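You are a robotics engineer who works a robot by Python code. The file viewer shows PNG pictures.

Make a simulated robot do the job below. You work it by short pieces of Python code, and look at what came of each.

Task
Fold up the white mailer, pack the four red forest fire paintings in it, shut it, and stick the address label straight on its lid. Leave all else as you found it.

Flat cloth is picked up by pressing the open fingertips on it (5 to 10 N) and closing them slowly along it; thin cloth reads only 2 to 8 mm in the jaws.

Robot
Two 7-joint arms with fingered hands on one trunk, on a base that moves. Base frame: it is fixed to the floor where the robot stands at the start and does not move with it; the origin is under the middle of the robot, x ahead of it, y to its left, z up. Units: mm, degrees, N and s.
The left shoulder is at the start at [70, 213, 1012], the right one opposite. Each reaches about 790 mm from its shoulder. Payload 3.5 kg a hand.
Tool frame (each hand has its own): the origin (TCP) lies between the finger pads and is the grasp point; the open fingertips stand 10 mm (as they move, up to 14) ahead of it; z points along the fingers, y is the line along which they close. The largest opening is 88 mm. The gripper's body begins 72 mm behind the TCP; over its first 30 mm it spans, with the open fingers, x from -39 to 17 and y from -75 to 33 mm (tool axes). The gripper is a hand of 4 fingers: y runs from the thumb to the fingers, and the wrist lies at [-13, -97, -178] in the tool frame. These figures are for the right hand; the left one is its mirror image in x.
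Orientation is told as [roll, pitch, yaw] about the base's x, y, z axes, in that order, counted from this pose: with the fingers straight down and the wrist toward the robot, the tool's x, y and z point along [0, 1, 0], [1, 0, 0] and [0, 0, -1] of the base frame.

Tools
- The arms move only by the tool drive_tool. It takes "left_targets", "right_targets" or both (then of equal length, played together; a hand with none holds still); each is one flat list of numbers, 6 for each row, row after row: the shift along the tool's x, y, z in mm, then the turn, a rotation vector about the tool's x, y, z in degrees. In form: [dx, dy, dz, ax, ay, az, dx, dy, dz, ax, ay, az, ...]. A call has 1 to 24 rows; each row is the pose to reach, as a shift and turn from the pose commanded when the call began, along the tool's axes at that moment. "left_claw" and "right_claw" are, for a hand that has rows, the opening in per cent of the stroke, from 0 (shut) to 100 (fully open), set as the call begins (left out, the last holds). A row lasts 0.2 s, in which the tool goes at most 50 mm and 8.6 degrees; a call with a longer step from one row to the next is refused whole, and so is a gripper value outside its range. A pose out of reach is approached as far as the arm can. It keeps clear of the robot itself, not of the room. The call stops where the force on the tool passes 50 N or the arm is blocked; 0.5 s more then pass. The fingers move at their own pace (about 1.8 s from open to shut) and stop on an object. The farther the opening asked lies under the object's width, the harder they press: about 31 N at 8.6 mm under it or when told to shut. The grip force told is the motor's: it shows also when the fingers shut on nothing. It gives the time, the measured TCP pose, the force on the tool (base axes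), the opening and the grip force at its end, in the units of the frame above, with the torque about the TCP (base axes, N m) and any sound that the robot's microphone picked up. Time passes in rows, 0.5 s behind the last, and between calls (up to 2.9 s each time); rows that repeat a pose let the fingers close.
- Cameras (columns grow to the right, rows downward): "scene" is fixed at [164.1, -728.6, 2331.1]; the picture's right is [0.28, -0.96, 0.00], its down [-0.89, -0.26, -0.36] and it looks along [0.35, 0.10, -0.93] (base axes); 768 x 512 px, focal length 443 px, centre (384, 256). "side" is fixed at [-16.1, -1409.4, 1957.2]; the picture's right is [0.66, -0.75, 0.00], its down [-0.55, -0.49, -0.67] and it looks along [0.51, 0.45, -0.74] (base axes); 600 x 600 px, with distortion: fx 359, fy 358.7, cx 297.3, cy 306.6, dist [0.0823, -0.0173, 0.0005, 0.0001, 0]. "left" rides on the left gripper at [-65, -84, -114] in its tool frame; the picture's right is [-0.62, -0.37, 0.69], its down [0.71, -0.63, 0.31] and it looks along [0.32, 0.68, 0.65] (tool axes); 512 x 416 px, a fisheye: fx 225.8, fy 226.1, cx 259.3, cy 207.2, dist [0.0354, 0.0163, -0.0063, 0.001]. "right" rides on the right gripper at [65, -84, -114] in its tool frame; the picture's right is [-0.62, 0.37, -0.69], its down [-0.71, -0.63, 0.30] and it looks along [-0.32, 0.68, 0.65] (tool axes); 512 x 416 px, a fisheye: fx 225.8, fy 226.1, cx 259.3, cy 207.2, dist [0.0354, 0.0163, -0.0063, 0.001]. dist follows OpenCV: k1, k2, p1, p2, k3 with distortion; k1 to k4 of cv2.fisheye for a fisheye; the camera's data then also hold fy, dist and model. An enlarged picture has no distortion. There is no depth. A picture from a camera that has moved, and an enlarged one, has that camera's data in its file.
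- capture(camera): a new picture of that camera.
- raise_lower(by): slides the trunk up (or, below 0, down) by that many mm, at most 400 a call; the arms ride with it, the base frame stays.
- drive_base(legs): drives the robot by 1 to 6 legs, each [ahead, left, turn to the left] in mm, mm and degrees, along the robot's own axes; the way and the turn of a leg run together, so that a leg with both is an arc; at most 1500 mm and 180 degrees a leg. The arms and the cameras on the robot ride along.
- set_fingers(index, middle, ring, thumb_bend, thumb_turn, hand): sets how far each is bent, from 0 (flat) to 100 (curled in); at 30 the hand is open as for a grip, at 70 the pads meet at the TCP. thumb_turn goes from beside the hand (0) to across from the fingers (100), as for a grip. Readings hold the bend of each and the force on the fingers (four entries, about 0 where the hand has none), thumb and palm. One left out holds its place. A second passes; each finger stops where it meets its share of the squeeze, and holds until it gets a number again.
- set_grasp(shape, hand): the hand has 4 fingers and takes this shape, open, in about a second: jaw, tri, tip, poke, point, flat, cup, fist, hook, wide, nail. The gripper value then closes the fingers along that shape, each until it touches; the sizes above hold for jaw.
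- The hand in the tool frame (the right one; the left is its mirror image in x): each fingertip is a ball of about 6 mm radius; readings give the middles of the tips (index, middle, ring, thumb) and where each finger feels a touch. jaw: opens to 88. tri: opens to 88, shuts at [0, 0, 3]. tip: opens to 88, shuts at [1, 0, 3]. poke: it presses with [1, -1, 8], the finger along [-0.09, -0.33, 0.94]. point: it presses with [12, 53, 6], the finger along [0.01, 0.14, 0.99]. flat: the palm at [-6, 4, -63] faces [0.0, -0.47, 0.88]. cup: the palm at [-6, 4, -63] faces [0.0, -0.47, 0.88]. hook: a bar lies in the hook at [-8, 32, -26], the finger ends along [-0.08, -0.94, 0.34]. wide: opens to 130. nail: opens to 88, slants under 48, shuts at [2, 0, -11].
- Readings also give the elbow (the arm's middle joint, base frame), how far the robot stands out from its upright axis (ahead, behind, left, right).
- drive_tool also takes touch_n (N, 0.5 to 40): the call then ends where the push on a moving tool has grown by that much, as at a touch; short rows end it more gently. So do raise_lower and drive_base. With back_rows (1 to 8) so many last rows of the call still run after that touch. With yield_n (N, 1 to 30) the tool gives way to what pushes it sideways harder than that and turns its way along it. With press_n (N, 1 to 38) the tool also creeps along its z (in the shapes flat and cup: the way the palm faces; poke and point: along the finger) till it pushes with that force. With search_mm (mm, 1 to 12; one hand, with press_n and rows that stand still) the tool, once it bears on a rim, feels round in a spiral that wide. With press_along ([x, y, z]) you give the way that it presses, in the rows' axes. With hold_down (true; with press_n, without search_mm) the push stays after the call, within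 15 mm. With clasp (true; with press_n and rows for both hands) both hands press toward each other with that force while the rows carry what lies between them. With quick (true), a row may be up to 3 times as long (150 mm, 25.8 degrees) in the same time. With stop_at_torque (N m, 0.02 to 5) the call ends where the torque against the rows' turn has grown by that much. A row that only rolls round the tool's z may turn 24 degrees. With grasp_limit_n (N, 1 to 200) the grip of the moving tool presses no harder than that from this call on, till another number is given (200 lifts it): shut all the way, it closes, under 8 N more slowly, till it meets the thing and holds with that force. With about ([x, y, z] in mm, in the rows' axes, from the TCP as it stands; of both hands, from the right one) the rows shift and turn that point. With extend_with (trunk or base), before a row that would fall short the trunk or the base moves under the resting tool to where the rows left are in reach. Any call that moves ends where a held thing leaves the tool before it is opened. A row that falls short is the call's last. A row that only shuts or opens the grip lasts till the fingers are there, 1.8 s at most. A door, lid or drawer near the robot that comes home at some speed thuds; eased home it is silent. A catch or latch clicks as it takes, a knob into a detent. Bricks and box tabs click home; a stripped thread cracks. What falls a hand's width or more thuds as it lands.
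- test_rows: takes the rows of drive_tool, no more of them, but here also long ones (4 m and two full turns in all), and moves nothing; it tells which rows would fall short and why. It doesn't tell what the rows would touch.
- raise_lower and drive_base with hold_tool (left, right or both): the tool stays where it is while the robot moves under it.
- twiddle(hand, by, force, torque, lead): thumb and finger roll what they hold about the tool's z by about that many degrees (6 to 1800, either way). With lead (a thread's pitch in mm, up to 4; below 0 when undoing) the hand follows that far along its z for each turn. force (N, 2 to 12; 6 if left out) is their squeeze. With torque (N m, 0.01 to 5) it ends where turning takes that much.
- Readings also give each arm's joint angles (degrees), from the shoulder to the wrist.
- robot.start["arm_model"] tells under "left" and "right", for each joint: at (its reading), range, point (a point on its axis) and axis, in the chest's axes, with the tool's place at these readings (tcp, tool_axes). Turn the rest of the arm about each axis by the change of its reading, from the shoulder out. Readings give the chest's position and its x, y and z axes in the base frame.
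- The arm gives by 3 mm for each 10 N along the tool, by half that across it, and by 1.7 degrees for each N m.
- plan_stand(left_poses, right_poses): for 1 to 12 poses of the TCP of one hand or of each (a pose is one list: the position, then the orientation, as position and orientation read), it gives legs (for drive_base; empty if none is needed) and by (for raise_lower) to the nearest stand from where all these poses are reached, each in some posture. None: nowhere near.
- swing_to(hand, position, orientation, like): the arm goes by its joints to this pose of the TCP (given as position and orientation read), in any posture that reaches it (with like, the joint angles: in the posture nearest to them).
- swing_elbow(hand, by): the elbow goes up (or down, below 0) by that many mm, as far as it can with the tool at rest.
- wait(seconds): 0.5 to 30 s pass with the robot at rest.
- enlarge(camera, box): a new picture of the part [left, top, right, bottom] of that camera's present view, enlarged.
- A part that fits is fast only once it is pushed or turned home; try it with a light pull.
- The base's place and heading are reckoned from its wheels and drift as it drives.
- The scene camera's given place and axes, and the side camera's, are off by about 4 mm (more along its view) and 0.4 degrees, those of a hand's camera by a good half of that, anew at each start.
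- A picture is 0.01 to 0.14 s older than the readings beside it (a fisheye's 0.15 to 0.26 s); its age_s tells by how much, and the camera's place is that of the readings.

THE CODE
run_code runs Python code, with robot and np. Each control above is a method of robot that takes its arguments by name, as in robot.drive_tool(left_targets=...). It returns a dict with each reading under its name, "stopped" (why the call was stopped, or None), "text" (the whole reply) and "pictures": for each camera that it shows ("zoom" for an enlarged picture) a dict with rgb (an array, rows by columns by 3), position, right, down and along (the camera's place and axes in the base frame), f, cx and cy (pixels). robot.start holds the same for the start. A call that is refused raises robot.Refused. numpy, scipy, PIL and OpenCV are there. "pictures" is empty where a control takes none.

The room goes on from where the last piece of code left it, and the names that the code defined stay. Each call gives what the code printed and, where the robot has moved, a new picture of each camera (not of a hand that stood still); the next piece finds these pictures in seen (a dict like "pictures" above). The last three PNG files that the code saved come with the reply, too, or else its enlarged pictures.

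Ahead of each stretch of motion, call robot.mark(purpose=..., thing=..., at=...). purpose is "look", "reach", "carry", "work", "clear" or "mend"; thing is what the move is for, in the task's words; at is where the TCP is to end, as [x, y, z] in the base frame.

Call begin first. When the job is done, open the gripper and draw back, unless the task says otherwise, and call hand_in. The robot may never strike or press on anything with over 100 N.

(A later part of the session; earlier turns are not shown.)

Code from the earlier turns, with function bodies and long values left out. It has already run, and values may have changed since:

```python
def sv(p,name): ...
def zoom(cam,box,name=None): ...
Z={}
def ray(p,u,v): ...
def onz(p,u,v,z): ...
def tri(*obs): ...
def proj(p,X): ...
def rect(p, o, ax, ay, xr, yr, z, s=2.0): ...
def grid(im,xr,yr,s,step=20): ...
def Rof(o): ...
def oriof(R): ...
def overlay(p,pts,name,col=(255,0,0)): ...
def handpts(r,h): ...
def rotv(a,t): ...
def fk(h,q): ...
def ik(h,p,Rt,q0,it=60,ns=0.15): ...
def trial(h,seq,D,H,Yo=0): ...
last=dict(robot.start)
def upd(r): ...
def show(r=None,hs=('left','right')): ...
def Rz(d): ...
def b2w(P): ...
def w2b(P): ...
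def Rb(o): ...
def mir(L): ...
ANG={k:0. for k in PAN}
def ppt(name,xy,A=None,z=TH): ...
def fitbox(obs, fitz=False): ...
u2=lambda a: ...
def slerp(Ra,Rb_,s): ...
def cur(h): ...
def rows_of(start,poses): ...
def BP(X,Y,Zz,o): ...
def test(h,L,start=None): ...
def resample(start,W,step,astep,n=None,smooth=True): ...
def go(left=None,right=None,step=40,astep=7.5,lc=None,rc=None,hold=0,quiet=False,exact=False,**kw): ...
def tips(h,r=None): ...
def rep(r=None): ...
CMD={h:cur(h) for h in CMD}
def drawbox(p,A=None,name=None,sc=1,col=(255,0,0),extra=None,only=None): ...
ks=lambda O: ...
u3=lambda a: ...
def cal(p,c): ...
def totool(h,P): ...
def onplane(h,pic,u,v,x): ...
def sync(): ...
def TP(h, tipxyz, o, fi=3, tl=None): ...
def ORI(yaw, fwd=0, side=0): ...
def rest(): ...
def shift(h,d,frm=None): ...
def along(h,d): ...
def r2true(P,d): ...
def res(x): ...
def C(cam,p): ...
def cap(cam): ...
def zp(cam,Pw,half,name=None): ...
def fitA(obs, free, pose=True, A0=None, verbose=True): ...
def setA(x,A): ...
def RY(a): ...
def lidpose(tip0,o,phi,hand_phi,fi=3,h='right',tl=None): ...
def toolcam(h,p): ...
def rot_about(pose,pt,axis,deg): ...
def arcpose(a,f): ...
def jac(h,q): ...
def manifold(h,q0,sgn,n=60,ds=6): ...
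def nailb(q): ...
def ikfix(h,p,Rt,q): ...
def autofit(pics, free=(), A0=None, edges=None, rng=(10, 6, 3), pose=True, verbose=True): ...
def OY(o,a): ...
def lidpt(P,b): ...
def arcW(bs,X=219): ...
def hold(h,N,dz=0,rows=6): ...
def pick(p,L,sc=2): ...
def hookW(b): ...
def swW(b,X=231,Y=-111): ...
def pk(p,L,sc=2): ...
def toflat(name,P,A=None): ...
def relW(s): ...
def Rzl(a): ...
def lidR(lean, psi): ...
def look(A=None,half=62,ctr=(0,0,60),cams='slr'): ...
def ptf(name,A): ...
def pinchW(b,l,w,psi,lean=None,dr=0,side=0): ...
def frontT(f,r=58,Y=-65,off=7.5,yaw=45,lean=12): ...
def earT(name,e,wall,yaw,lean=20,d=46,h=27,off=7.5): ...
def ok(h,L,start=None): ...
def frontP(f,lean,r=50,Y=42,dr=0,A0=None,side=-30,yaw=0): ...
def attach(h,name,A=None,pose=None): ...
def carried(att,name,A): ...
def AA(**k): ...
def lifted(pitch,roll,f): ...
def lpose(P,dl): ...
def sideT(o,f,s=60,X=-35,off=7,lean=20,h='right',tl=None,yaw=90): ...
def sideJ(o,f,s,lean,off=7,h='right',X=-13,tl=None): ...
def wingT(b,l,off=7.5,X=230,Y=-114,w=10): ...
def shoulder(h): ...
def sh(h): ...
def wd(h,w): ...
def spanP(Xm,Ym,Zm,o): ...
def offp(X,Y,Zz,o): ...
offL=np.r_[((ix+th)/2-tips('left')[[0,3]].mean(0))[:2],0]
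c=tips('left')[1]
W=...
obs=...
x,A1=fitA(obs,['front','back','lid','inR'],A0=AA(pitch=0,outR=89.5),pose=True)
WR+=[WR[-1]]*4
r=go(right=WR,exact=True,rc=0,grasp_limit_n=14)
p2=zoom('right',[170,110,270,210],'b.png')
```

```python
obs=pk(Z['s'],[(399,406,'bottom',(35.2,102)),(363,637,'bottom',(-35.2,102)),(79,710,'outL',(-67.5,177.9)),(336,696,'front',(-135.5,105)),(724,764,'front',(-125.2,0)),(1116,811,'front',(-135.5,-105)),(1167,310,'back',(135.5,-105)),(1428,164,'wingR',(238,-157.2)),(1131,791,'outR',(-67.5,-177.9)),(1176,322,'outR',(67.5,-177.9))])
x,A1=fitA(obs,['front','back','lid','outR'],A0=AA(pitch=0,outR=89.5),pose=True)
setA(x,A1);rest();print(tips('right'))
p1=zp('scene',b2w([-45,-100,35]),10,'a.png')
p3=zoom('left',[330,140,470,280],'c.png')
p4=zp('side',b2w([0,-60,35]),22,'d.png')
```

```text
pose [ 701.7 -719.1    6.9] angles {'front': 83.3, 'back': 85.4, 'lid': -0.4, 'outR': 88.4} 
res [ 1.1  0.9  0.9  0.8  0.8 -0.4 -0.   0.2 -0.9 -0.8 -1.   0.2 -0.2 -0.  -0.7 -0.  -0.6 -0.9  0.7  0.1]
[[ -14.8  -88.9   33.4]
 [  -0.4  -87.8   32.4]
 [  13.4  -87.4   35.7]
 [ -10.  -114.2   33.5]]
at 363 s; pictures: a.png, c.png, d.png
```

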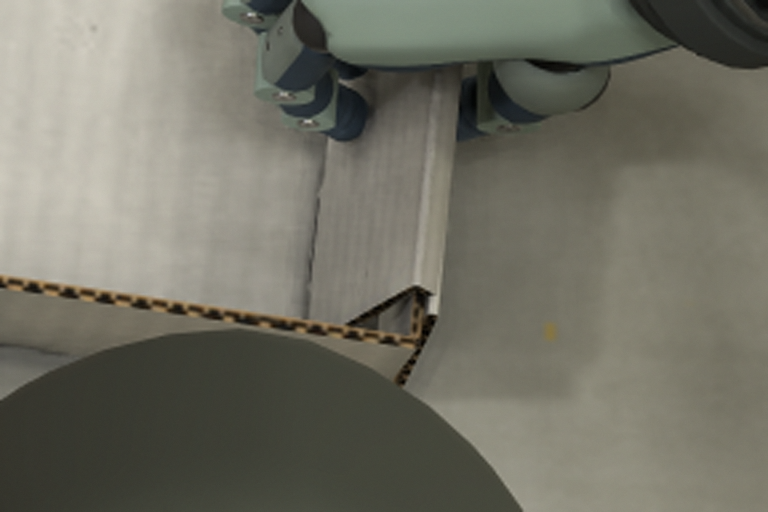

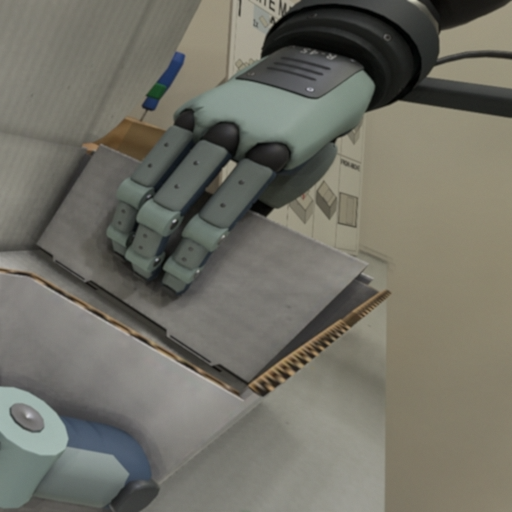

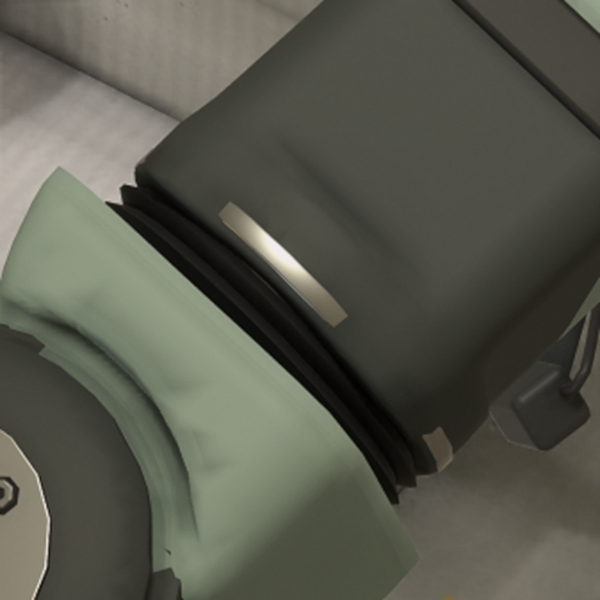

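```python
r=go(right=[shift('right',[0,-0.5,-0.5])]*6,exact=True,rc=0,grasp_limit_n=200)
rest();print(tips('right'),last['right_fingertips'],r.get('right_touch'))
print([l for l in r['text'].split('\n') if 'sound' in l or 'click' in l])
p1=zp('scene',b2w([-45,-100,35]),10,'a.png');p2=zoom('right',[170,110,270,210],'b.png');p3=zoom('left',[330,140,470,280],'c.png')
```

```text
t 364.8 stopped: None ["right joints allow a turn about the tool's z of: [300.0, -110.0]"]
  left [ -4.6 106.1  17.4] [-70.7  -7.7  -8.7] F [1.  5.4 0.7] w 49.0 ff [1.0, 0.4, 1.6, 0.0, 6.4, 0.0] q [ 66  41  38  78 -57 -18 -29] dcmd [-1.   0.7 -0.1]
  right [ -10.2 -103.3   35.2] [ 0.3  0.4 87.8] F [ 1.5 -5.8  0.9] w 11.7 ff [11.4, 6.8, 2.0, 0.1, 25.6, 0.0] q [112  17  12 104 -19 -11 -92] dcmd [-0.2 -2.1  0.2]
[[ -14.4  -93.4   32.5]
 [  -1.9  -93.2   33.4]
 [  11.9  -91.5   36. ]
 [ -11.5 -108.1   35. ]] [[3.6, 8.4, 2.3], [-8.8, 9.0, 1.4], [-22.6, 11.2, -1.3], [0.2, -6.2, -0.1]] [[3.7, 4.9, 1.9], [-9.3, 5.8, 1.4], [-22.8, 5.7, -1.3], [0.4, -3.9, -0.9]]
[]
at 365 s; pictures: scene, right, side, a.png, b.png, c.png
```

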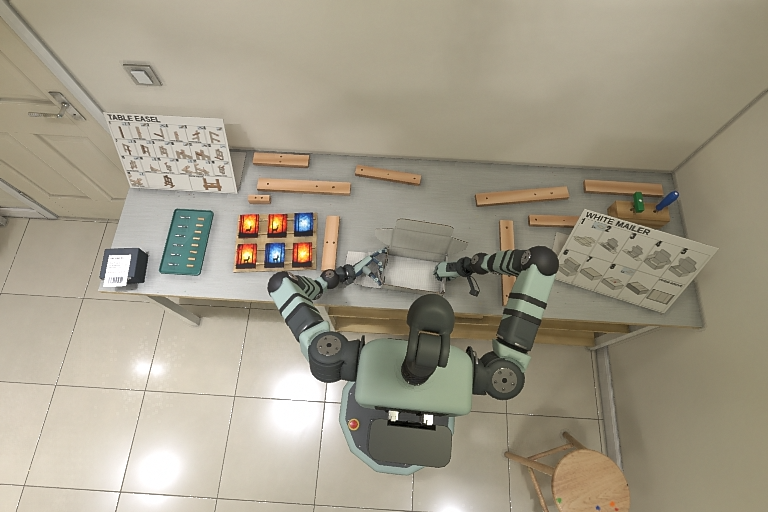

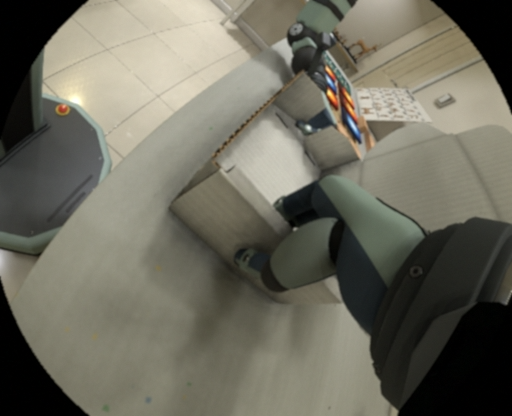

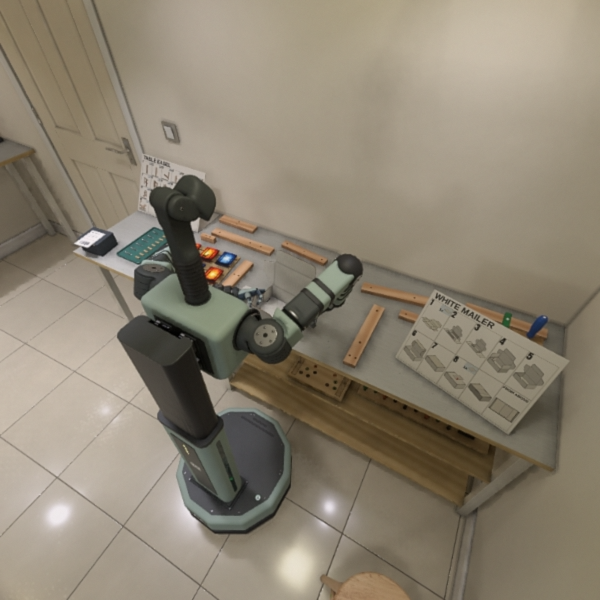

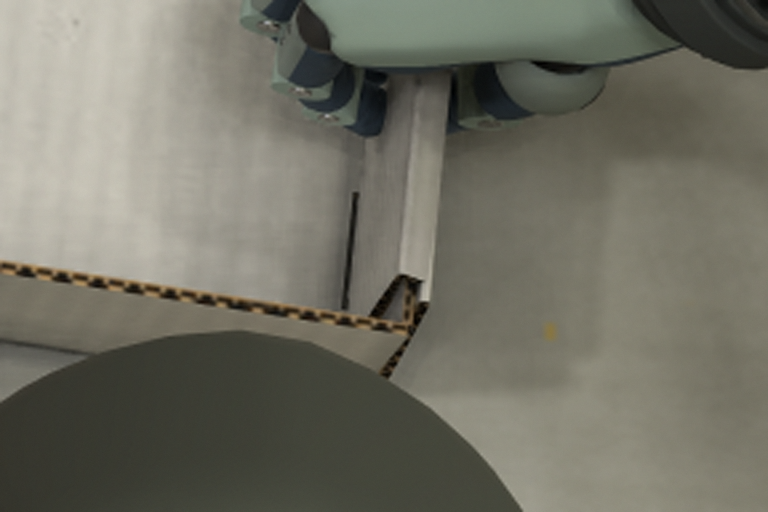

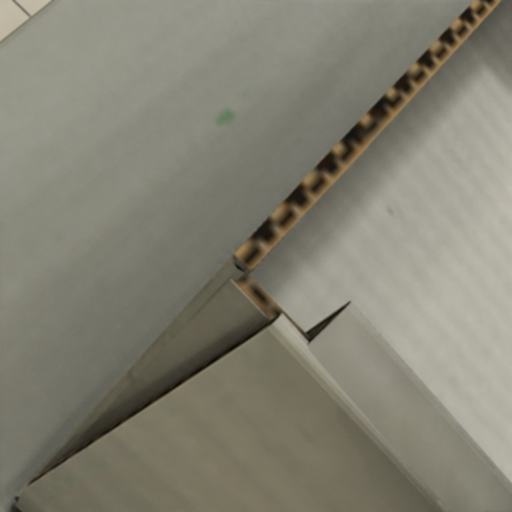

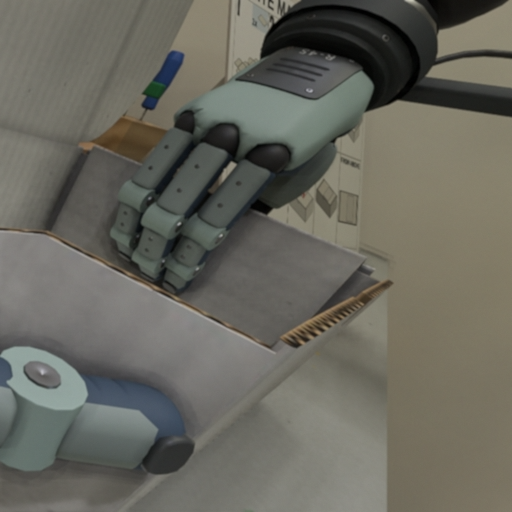

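```python
W=[shift('right',[0,-1,-d]) for d in (0,0,1.5,3,4.5,6,7.5,9,10.5,12,12)]
r=go(right=W,exact=True,grasp_limit_n=11,touch_n=34)
rest();print(tips('right'),last['right_fingertips'],r.get('right_touch'))
p1=zp('scene',b2w([-45,-100,35]),10,'a.png');p2=zoom('right',[170,100,290,220],'b.png');p3=zoom('left',[330,140,470,280],'c.png')
```

```text
t 367.4 stopped: None ["right joints allow a turn about the tool's z of: [300.0, -110.0]"]
  left [ -4.6 105.9  18.6] [-70.8  -8.3  -8.8] F [-0.6  3.1 -0.2] w 50.0 ff [0.7, 0.4, 2.3, 0.0, 4.2, 0.0] q [ 65  41  38  78 -57 -18 -30] dcmd [-1.5 -0.2 -0. ]
  right [  -9.  -102.2   25.9] [-0.1 -0.1 87.8] F [-1.  -2.8  8.4] w 11.3 ff [2.4, 2.9, 1.2, 0.0, 9.6, 0.0] q [110  17  12 103 -20 -10 -92] dcmd [2.1 0.7 3. ]
[[ -15.8  -92.1   25. ]
 [  -1.   -92.    25.7]
 [  13.5  -91.    28.4]
 [ -10.  -109.    26.1]] [[6.0, 8.3, 2.1], [-8.8, 9.0, 1.4], [-23.2, 10.5, -1.3], [-0.4, -8.3, 1.0]] [[3.9, 4.5, 1.4], [-9.2, 5.6, 1.8], [-23.0, 4.9, -0.5], [-0.2, -5.5, 0.5]]
at 367 s; pictures: scene, right, side, a.png, b.png, c.png
```

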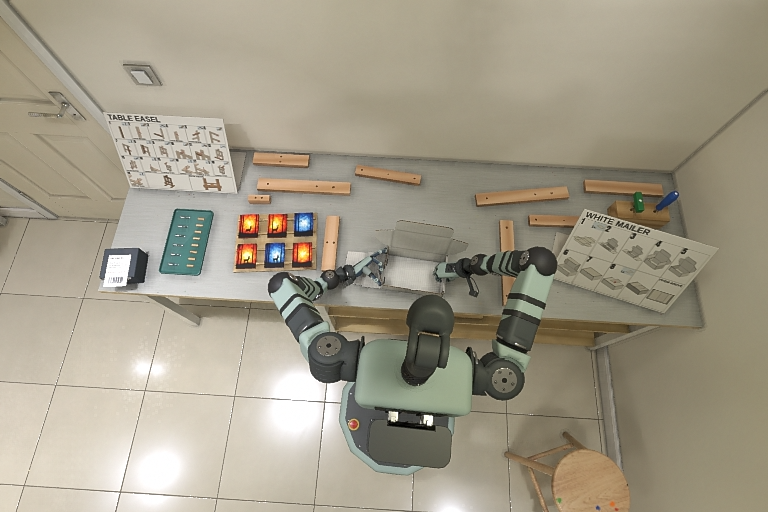

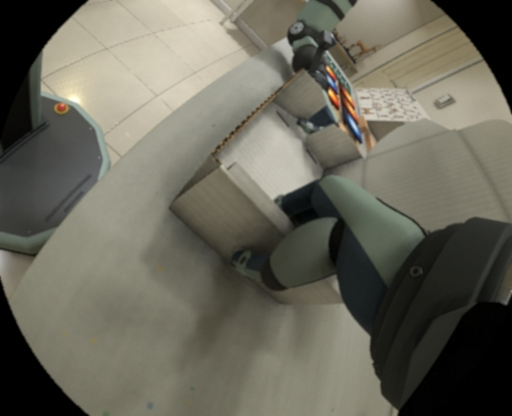

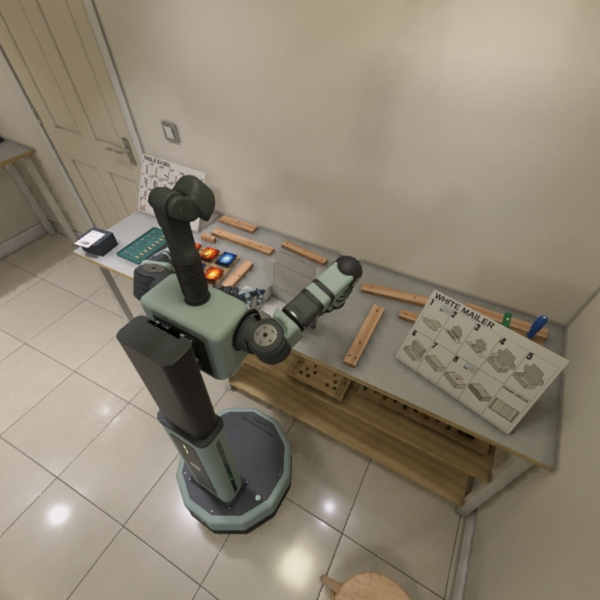

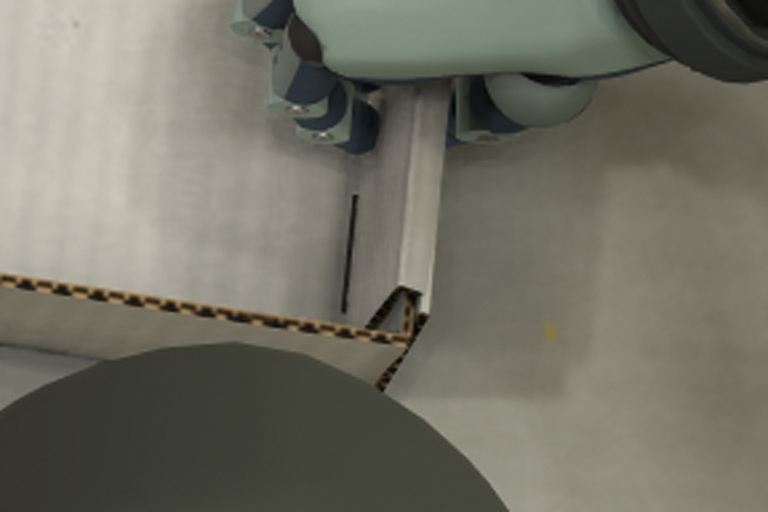

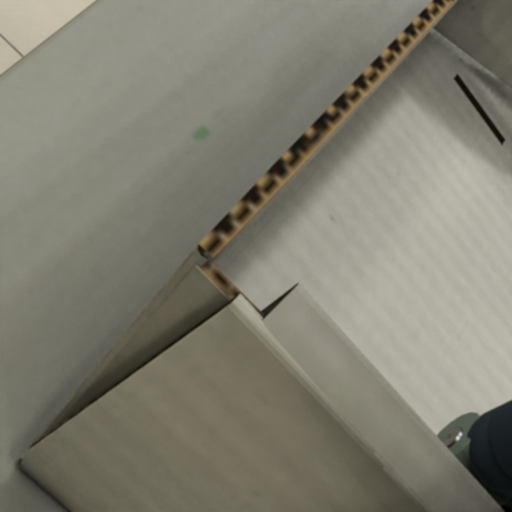

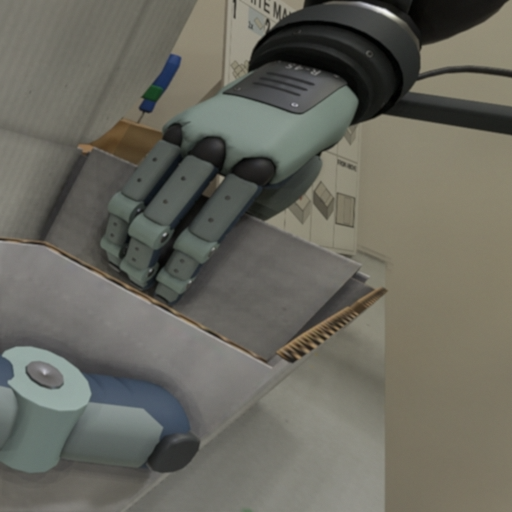

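```python
robot.mark(purpose='clear',thing='front and back walls of the mailer',at=offp(-72,155,72,ORI(0,0,-70))[0].tolist())
r=upd(robot.set_fingers(index=50,middle=0,thumb_bend=0,thumb_turn=90,hand='left'));rest()
OS=ORI(0,0,-71)
W=[shift('left',[0,22,8]),offp(-25,152,45,ORI(-5,4,-70)),offp(-72,156,70,OS)]
W2=[offp(-72,120,69,OS),offp(-72,80,70,OS),offp(-80,62,102,OS),offp(-100,-50,114,OS),offp(-103,-112,113,OS)]
print([wd('left',w) for w in W+W2])
assert ok('left',W+W2+[offp(-103,-118,92,OS)])
r=go(left=W,step=24,quiet=True)
r=upd(robot.set_grasp(shape='jaw',hand='left'))
look(AA(outR=90,topR=39,inR=134),50,(0,10,40),cams='sl')
```

```text
[473, 438, 380, 370, 360, 328, 311, 330]
at 371 s; pictures: scene, left, side, s.png, l.png
```

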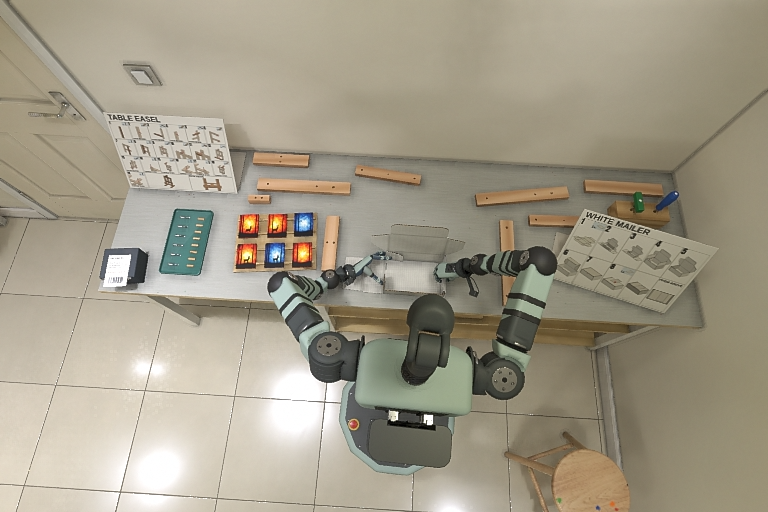

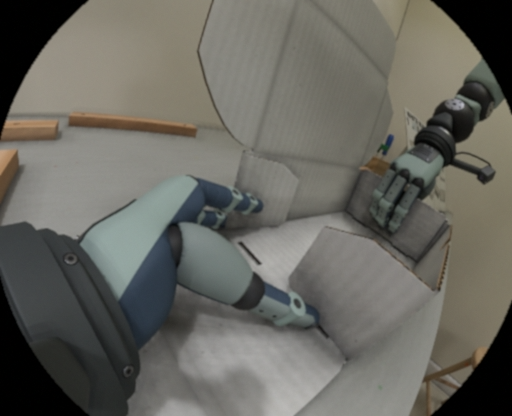

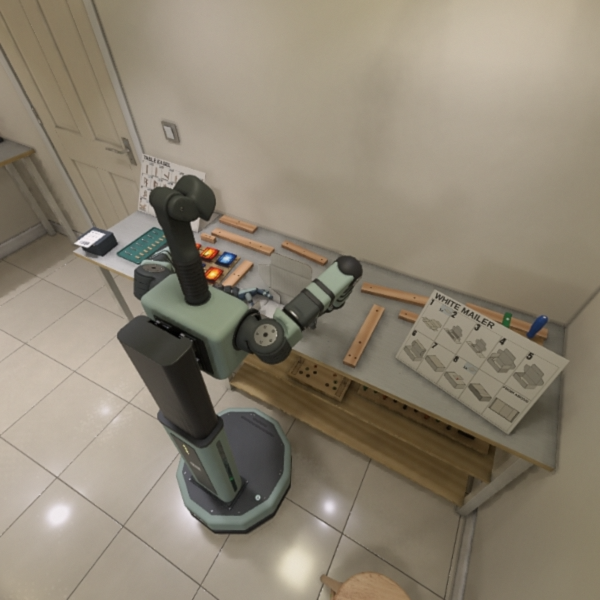

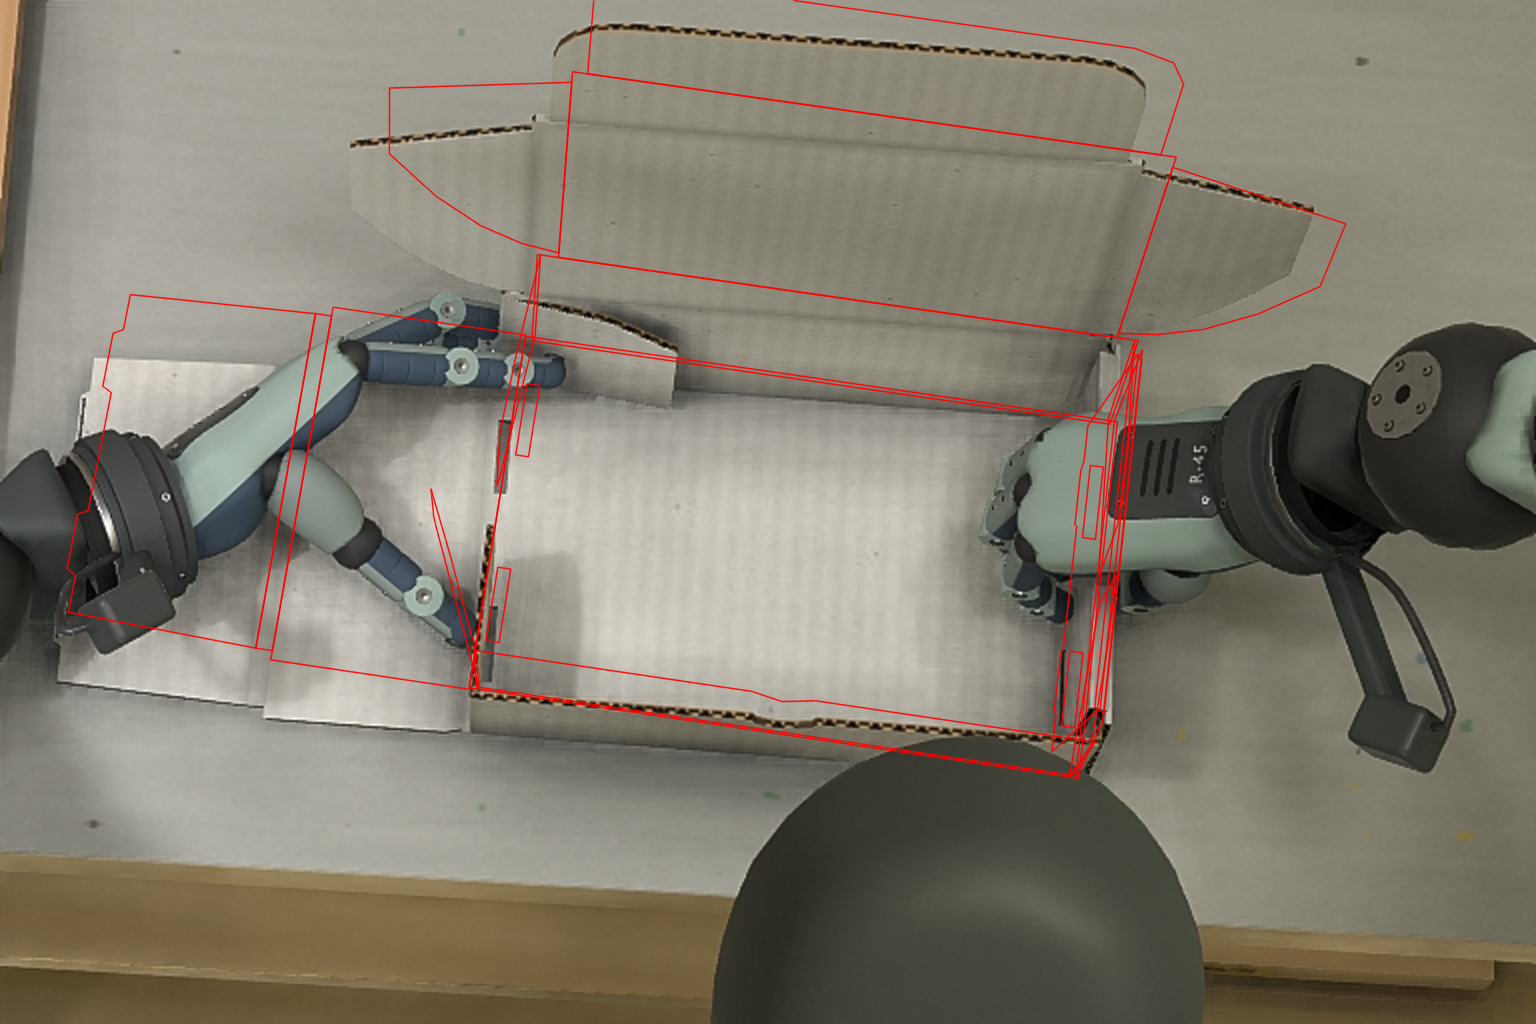

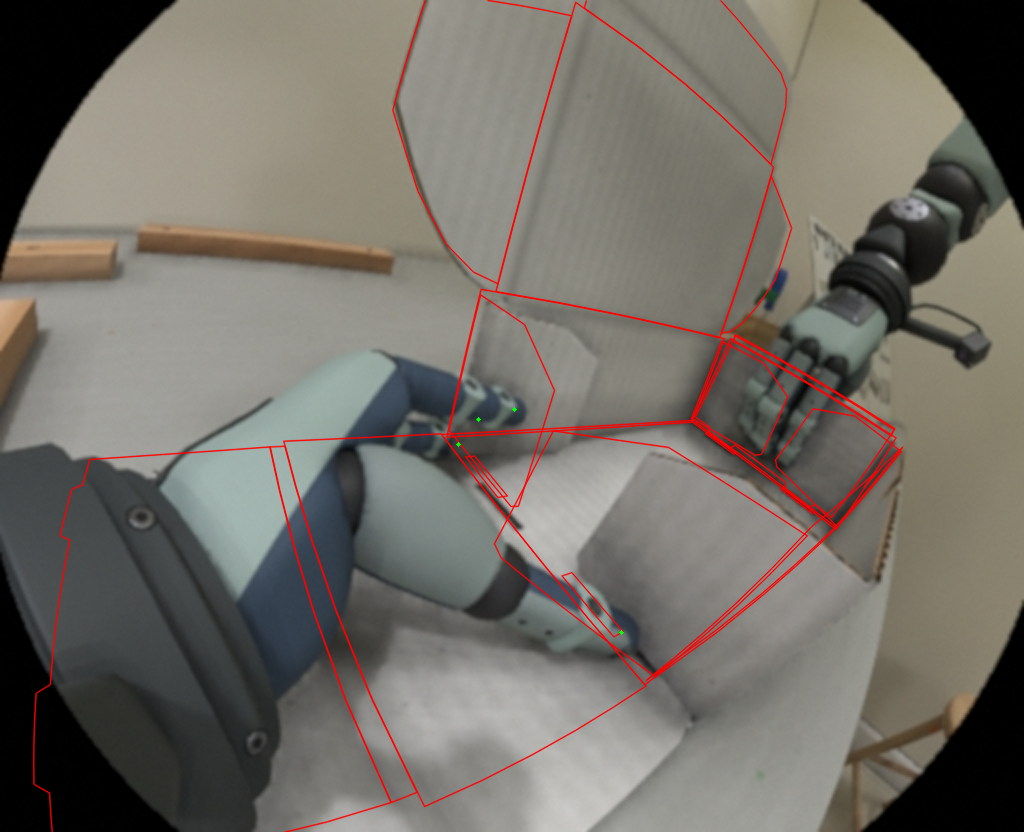

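```python
import inspect, linecache
rep()
print(last['text'])
look(ANG,half=260) if False else None
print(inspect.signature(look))
```

```text
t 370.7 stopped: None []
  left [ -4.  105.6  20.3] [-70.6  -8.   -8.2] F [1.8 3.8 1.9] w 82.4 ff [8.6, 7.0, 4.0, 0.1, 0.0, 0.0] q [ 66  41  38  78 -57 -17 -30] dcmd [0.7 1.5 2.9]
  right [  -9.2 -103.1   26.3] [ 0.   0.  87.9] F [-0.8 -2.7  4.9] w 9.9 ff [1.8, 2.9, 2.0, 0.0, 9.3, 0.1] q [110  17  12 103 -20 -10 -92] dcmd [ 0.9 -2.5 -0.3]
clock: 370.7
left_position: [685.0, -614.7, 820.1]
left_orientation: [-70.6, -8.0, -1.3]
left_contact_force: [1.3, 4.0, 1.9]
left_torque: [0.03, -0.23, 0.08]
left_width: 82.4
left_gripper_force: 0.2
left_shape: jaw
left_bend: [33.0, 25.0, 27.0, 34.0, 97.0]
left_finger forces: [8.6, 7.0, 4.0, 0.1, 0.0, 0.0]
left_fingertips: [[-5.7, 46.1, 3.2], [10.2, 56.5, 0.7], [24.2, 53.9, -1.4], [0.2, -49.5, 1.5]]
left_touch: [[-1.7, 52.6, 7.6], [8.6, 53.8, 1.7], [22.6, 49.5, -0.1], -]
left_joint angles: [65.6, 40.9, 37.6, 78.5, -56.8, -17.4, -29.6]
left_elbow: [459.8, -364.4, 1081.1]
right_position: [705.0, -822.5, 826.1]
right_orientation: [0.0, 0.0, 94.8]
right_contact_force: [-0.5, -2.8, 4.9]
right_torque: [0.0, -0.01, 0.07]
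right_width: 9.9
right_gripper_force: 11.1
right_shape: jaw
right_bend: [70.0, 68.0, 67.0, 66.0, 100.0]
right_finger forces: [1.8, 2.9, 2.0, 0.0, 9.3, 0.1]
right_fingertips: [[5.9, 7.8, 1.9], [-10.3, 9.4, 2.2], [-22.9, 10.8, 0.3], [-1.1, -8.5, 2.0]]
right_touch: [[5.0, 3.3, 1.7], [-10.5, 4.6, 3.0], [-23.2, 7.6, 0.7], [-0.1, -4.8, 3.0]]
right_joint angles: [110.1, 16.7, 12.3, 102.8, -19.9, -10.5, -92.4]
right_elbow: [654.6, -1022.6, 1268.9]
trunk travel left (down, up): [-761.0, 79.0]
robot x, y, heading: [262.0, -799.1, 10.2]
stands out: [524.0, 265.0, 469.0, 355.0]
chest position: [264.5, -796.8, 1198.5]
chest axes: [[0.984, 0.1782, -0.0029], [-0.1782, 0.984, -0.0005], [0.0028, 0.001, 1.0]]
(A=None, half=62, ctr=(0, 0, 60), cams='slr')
at 371 s; pictures: none, as the robot has not moved
```

```python
rest();look()
```

```text
at 371 s; pictures: s.png, l.png, r.png
```

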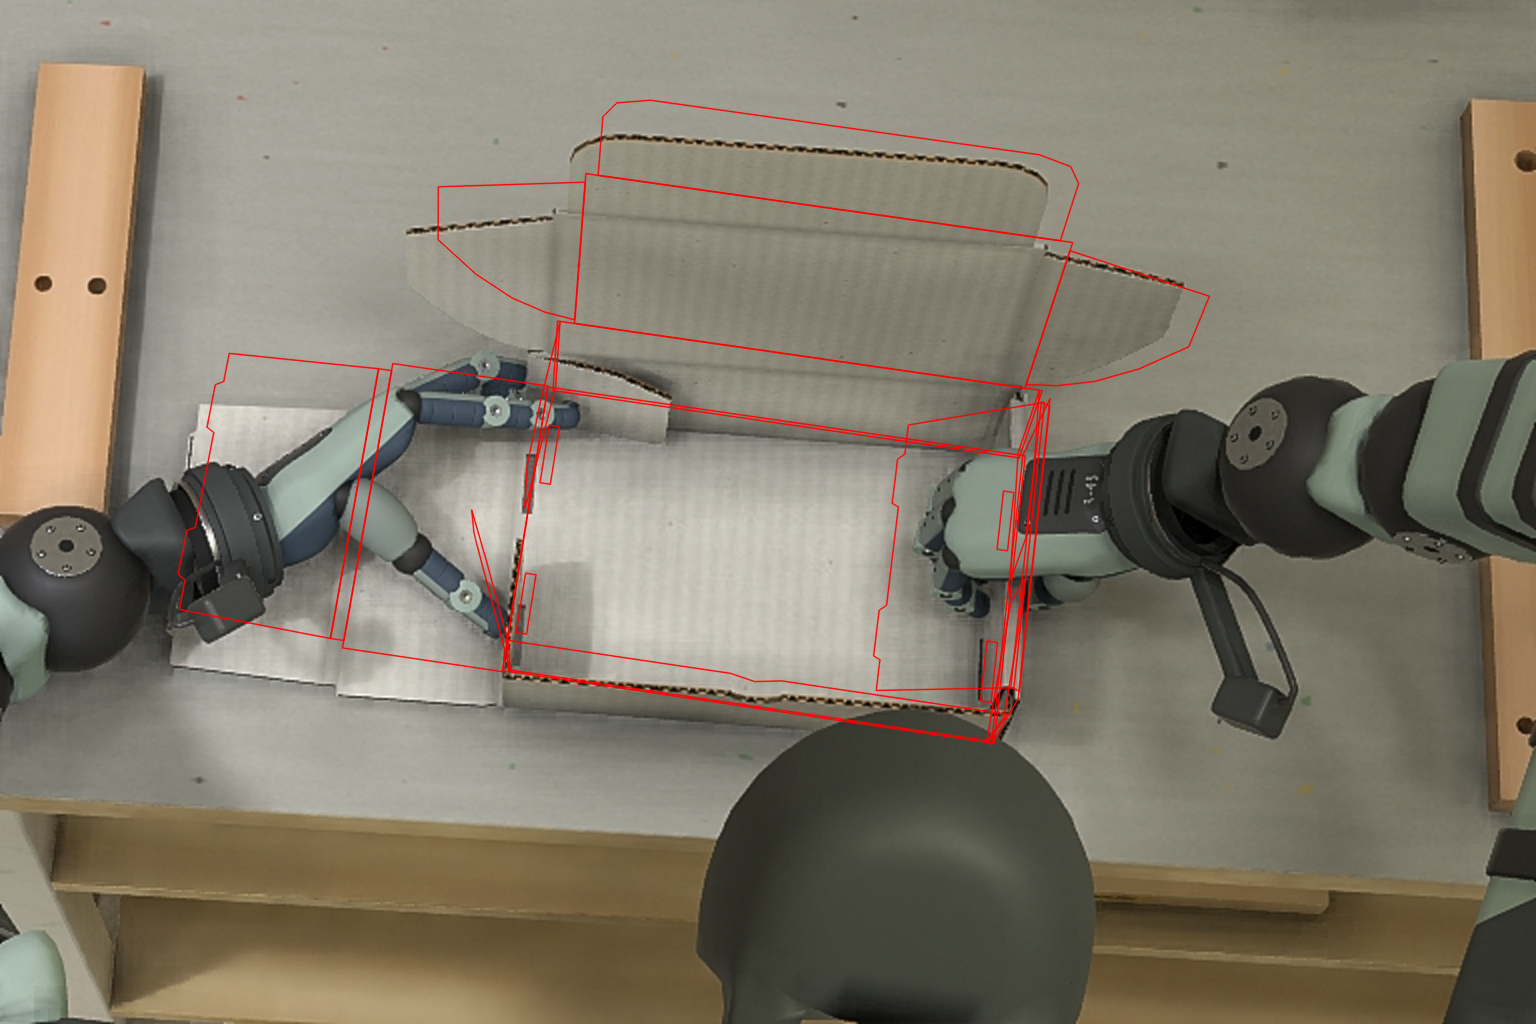

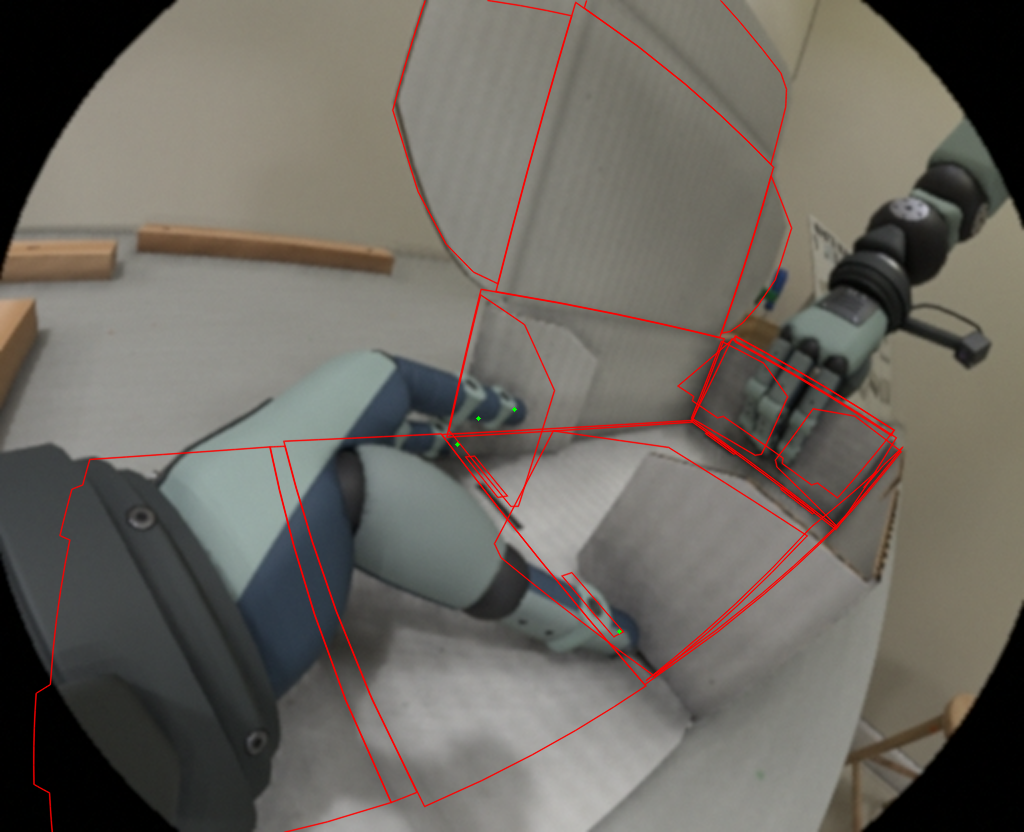

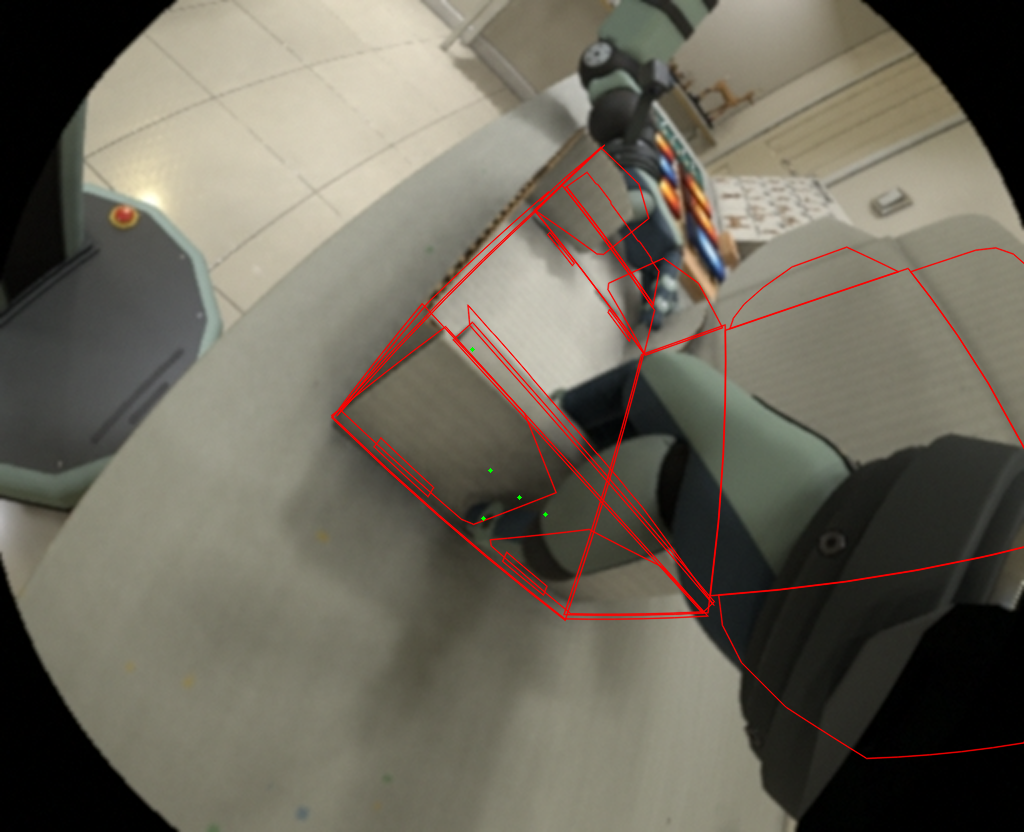

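```python
obs=pk(Z['s'],[(531,455,'bottom',(47.3,102.5)),(528,513,'bottom',(22.7,102.5)),(338,695,'outL',(-67.5,177.9)),(200,405,'inL',(61.1,251.4)),(172,665,'inL',(-61.1,251.4)),(505,676,'front',(-135.5,105)),(752,700,'front',(-125.2,0)),(528,352,'back',(135.5,105)),(407,232,'wingL',(238,157.2)),(1183,285,'wingR',(238,-157.2)),(502,706,'outL',(-67.5,107.5))])
x,A=fitA(obs,['front','back','lid'])
setA(x,A);ANG.update(topR=39,inR=134,outR=90,feL=90,beL=160)
drawbox(Z['s'],ANG,'s.png',2);drawbox(Z['l'],ANG,'l.png',2,extra=handpts(last,'left'));drawbox(Z['r'],ANG,'r.png',2,extra=handpts(last,'right'))
rep();print(tips('left'),tips('right'))
```

```text
pose [ 694.1 -716.    11.4] angles {'front': 82.5, 'back': 86.0, 'lid': -0.3} 
res [-0.2  1.4 -0.7 -1.2  0.  -0.8  0.2  0.2 -0.4  0.8  0.1  0.4  1.7 -0.3  1.   0.1 -0.4 -0.4  0.1  0.3 -0.9 -0.4]
t 370.7 stopped: None []
  left [ 11.8 100.5  19.7] [-70.6  -8.2 -12.5] F [2.1 3.7 1.9] w 82.4 ff [8.6, 7.0, 4.0, 0.1, 0.0, 0.0] q [ 66  41  38  78 -57 -17 -30] dcmd [0. 0. 0.]
  right [ -10.8 -104.1   27.1] [ 0.1  0.2 83.5] F [-1.  -2.6  4.9] w 9.9 ff [1.8, 2.9, 2.0, 0.0, 9.3, 0.1] q [110  17  12 103 -20 -10 -92] dcmd [0. 0. 0.]
[[ 54.6  86.   30.6]
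 [ 68.3  90.8  18. ]
 [ 69.   97.4   5.3]
 [-36.3 109.8  12. ]] [[ -15.8  -95.7   25.2]
 [   0.5  -96.    24.8]
 [  13.1  -96.    26.7]
 [ -10.7 -112.7   25.1]]
at 371 s; pictures: s.png, l.png, r.png
```

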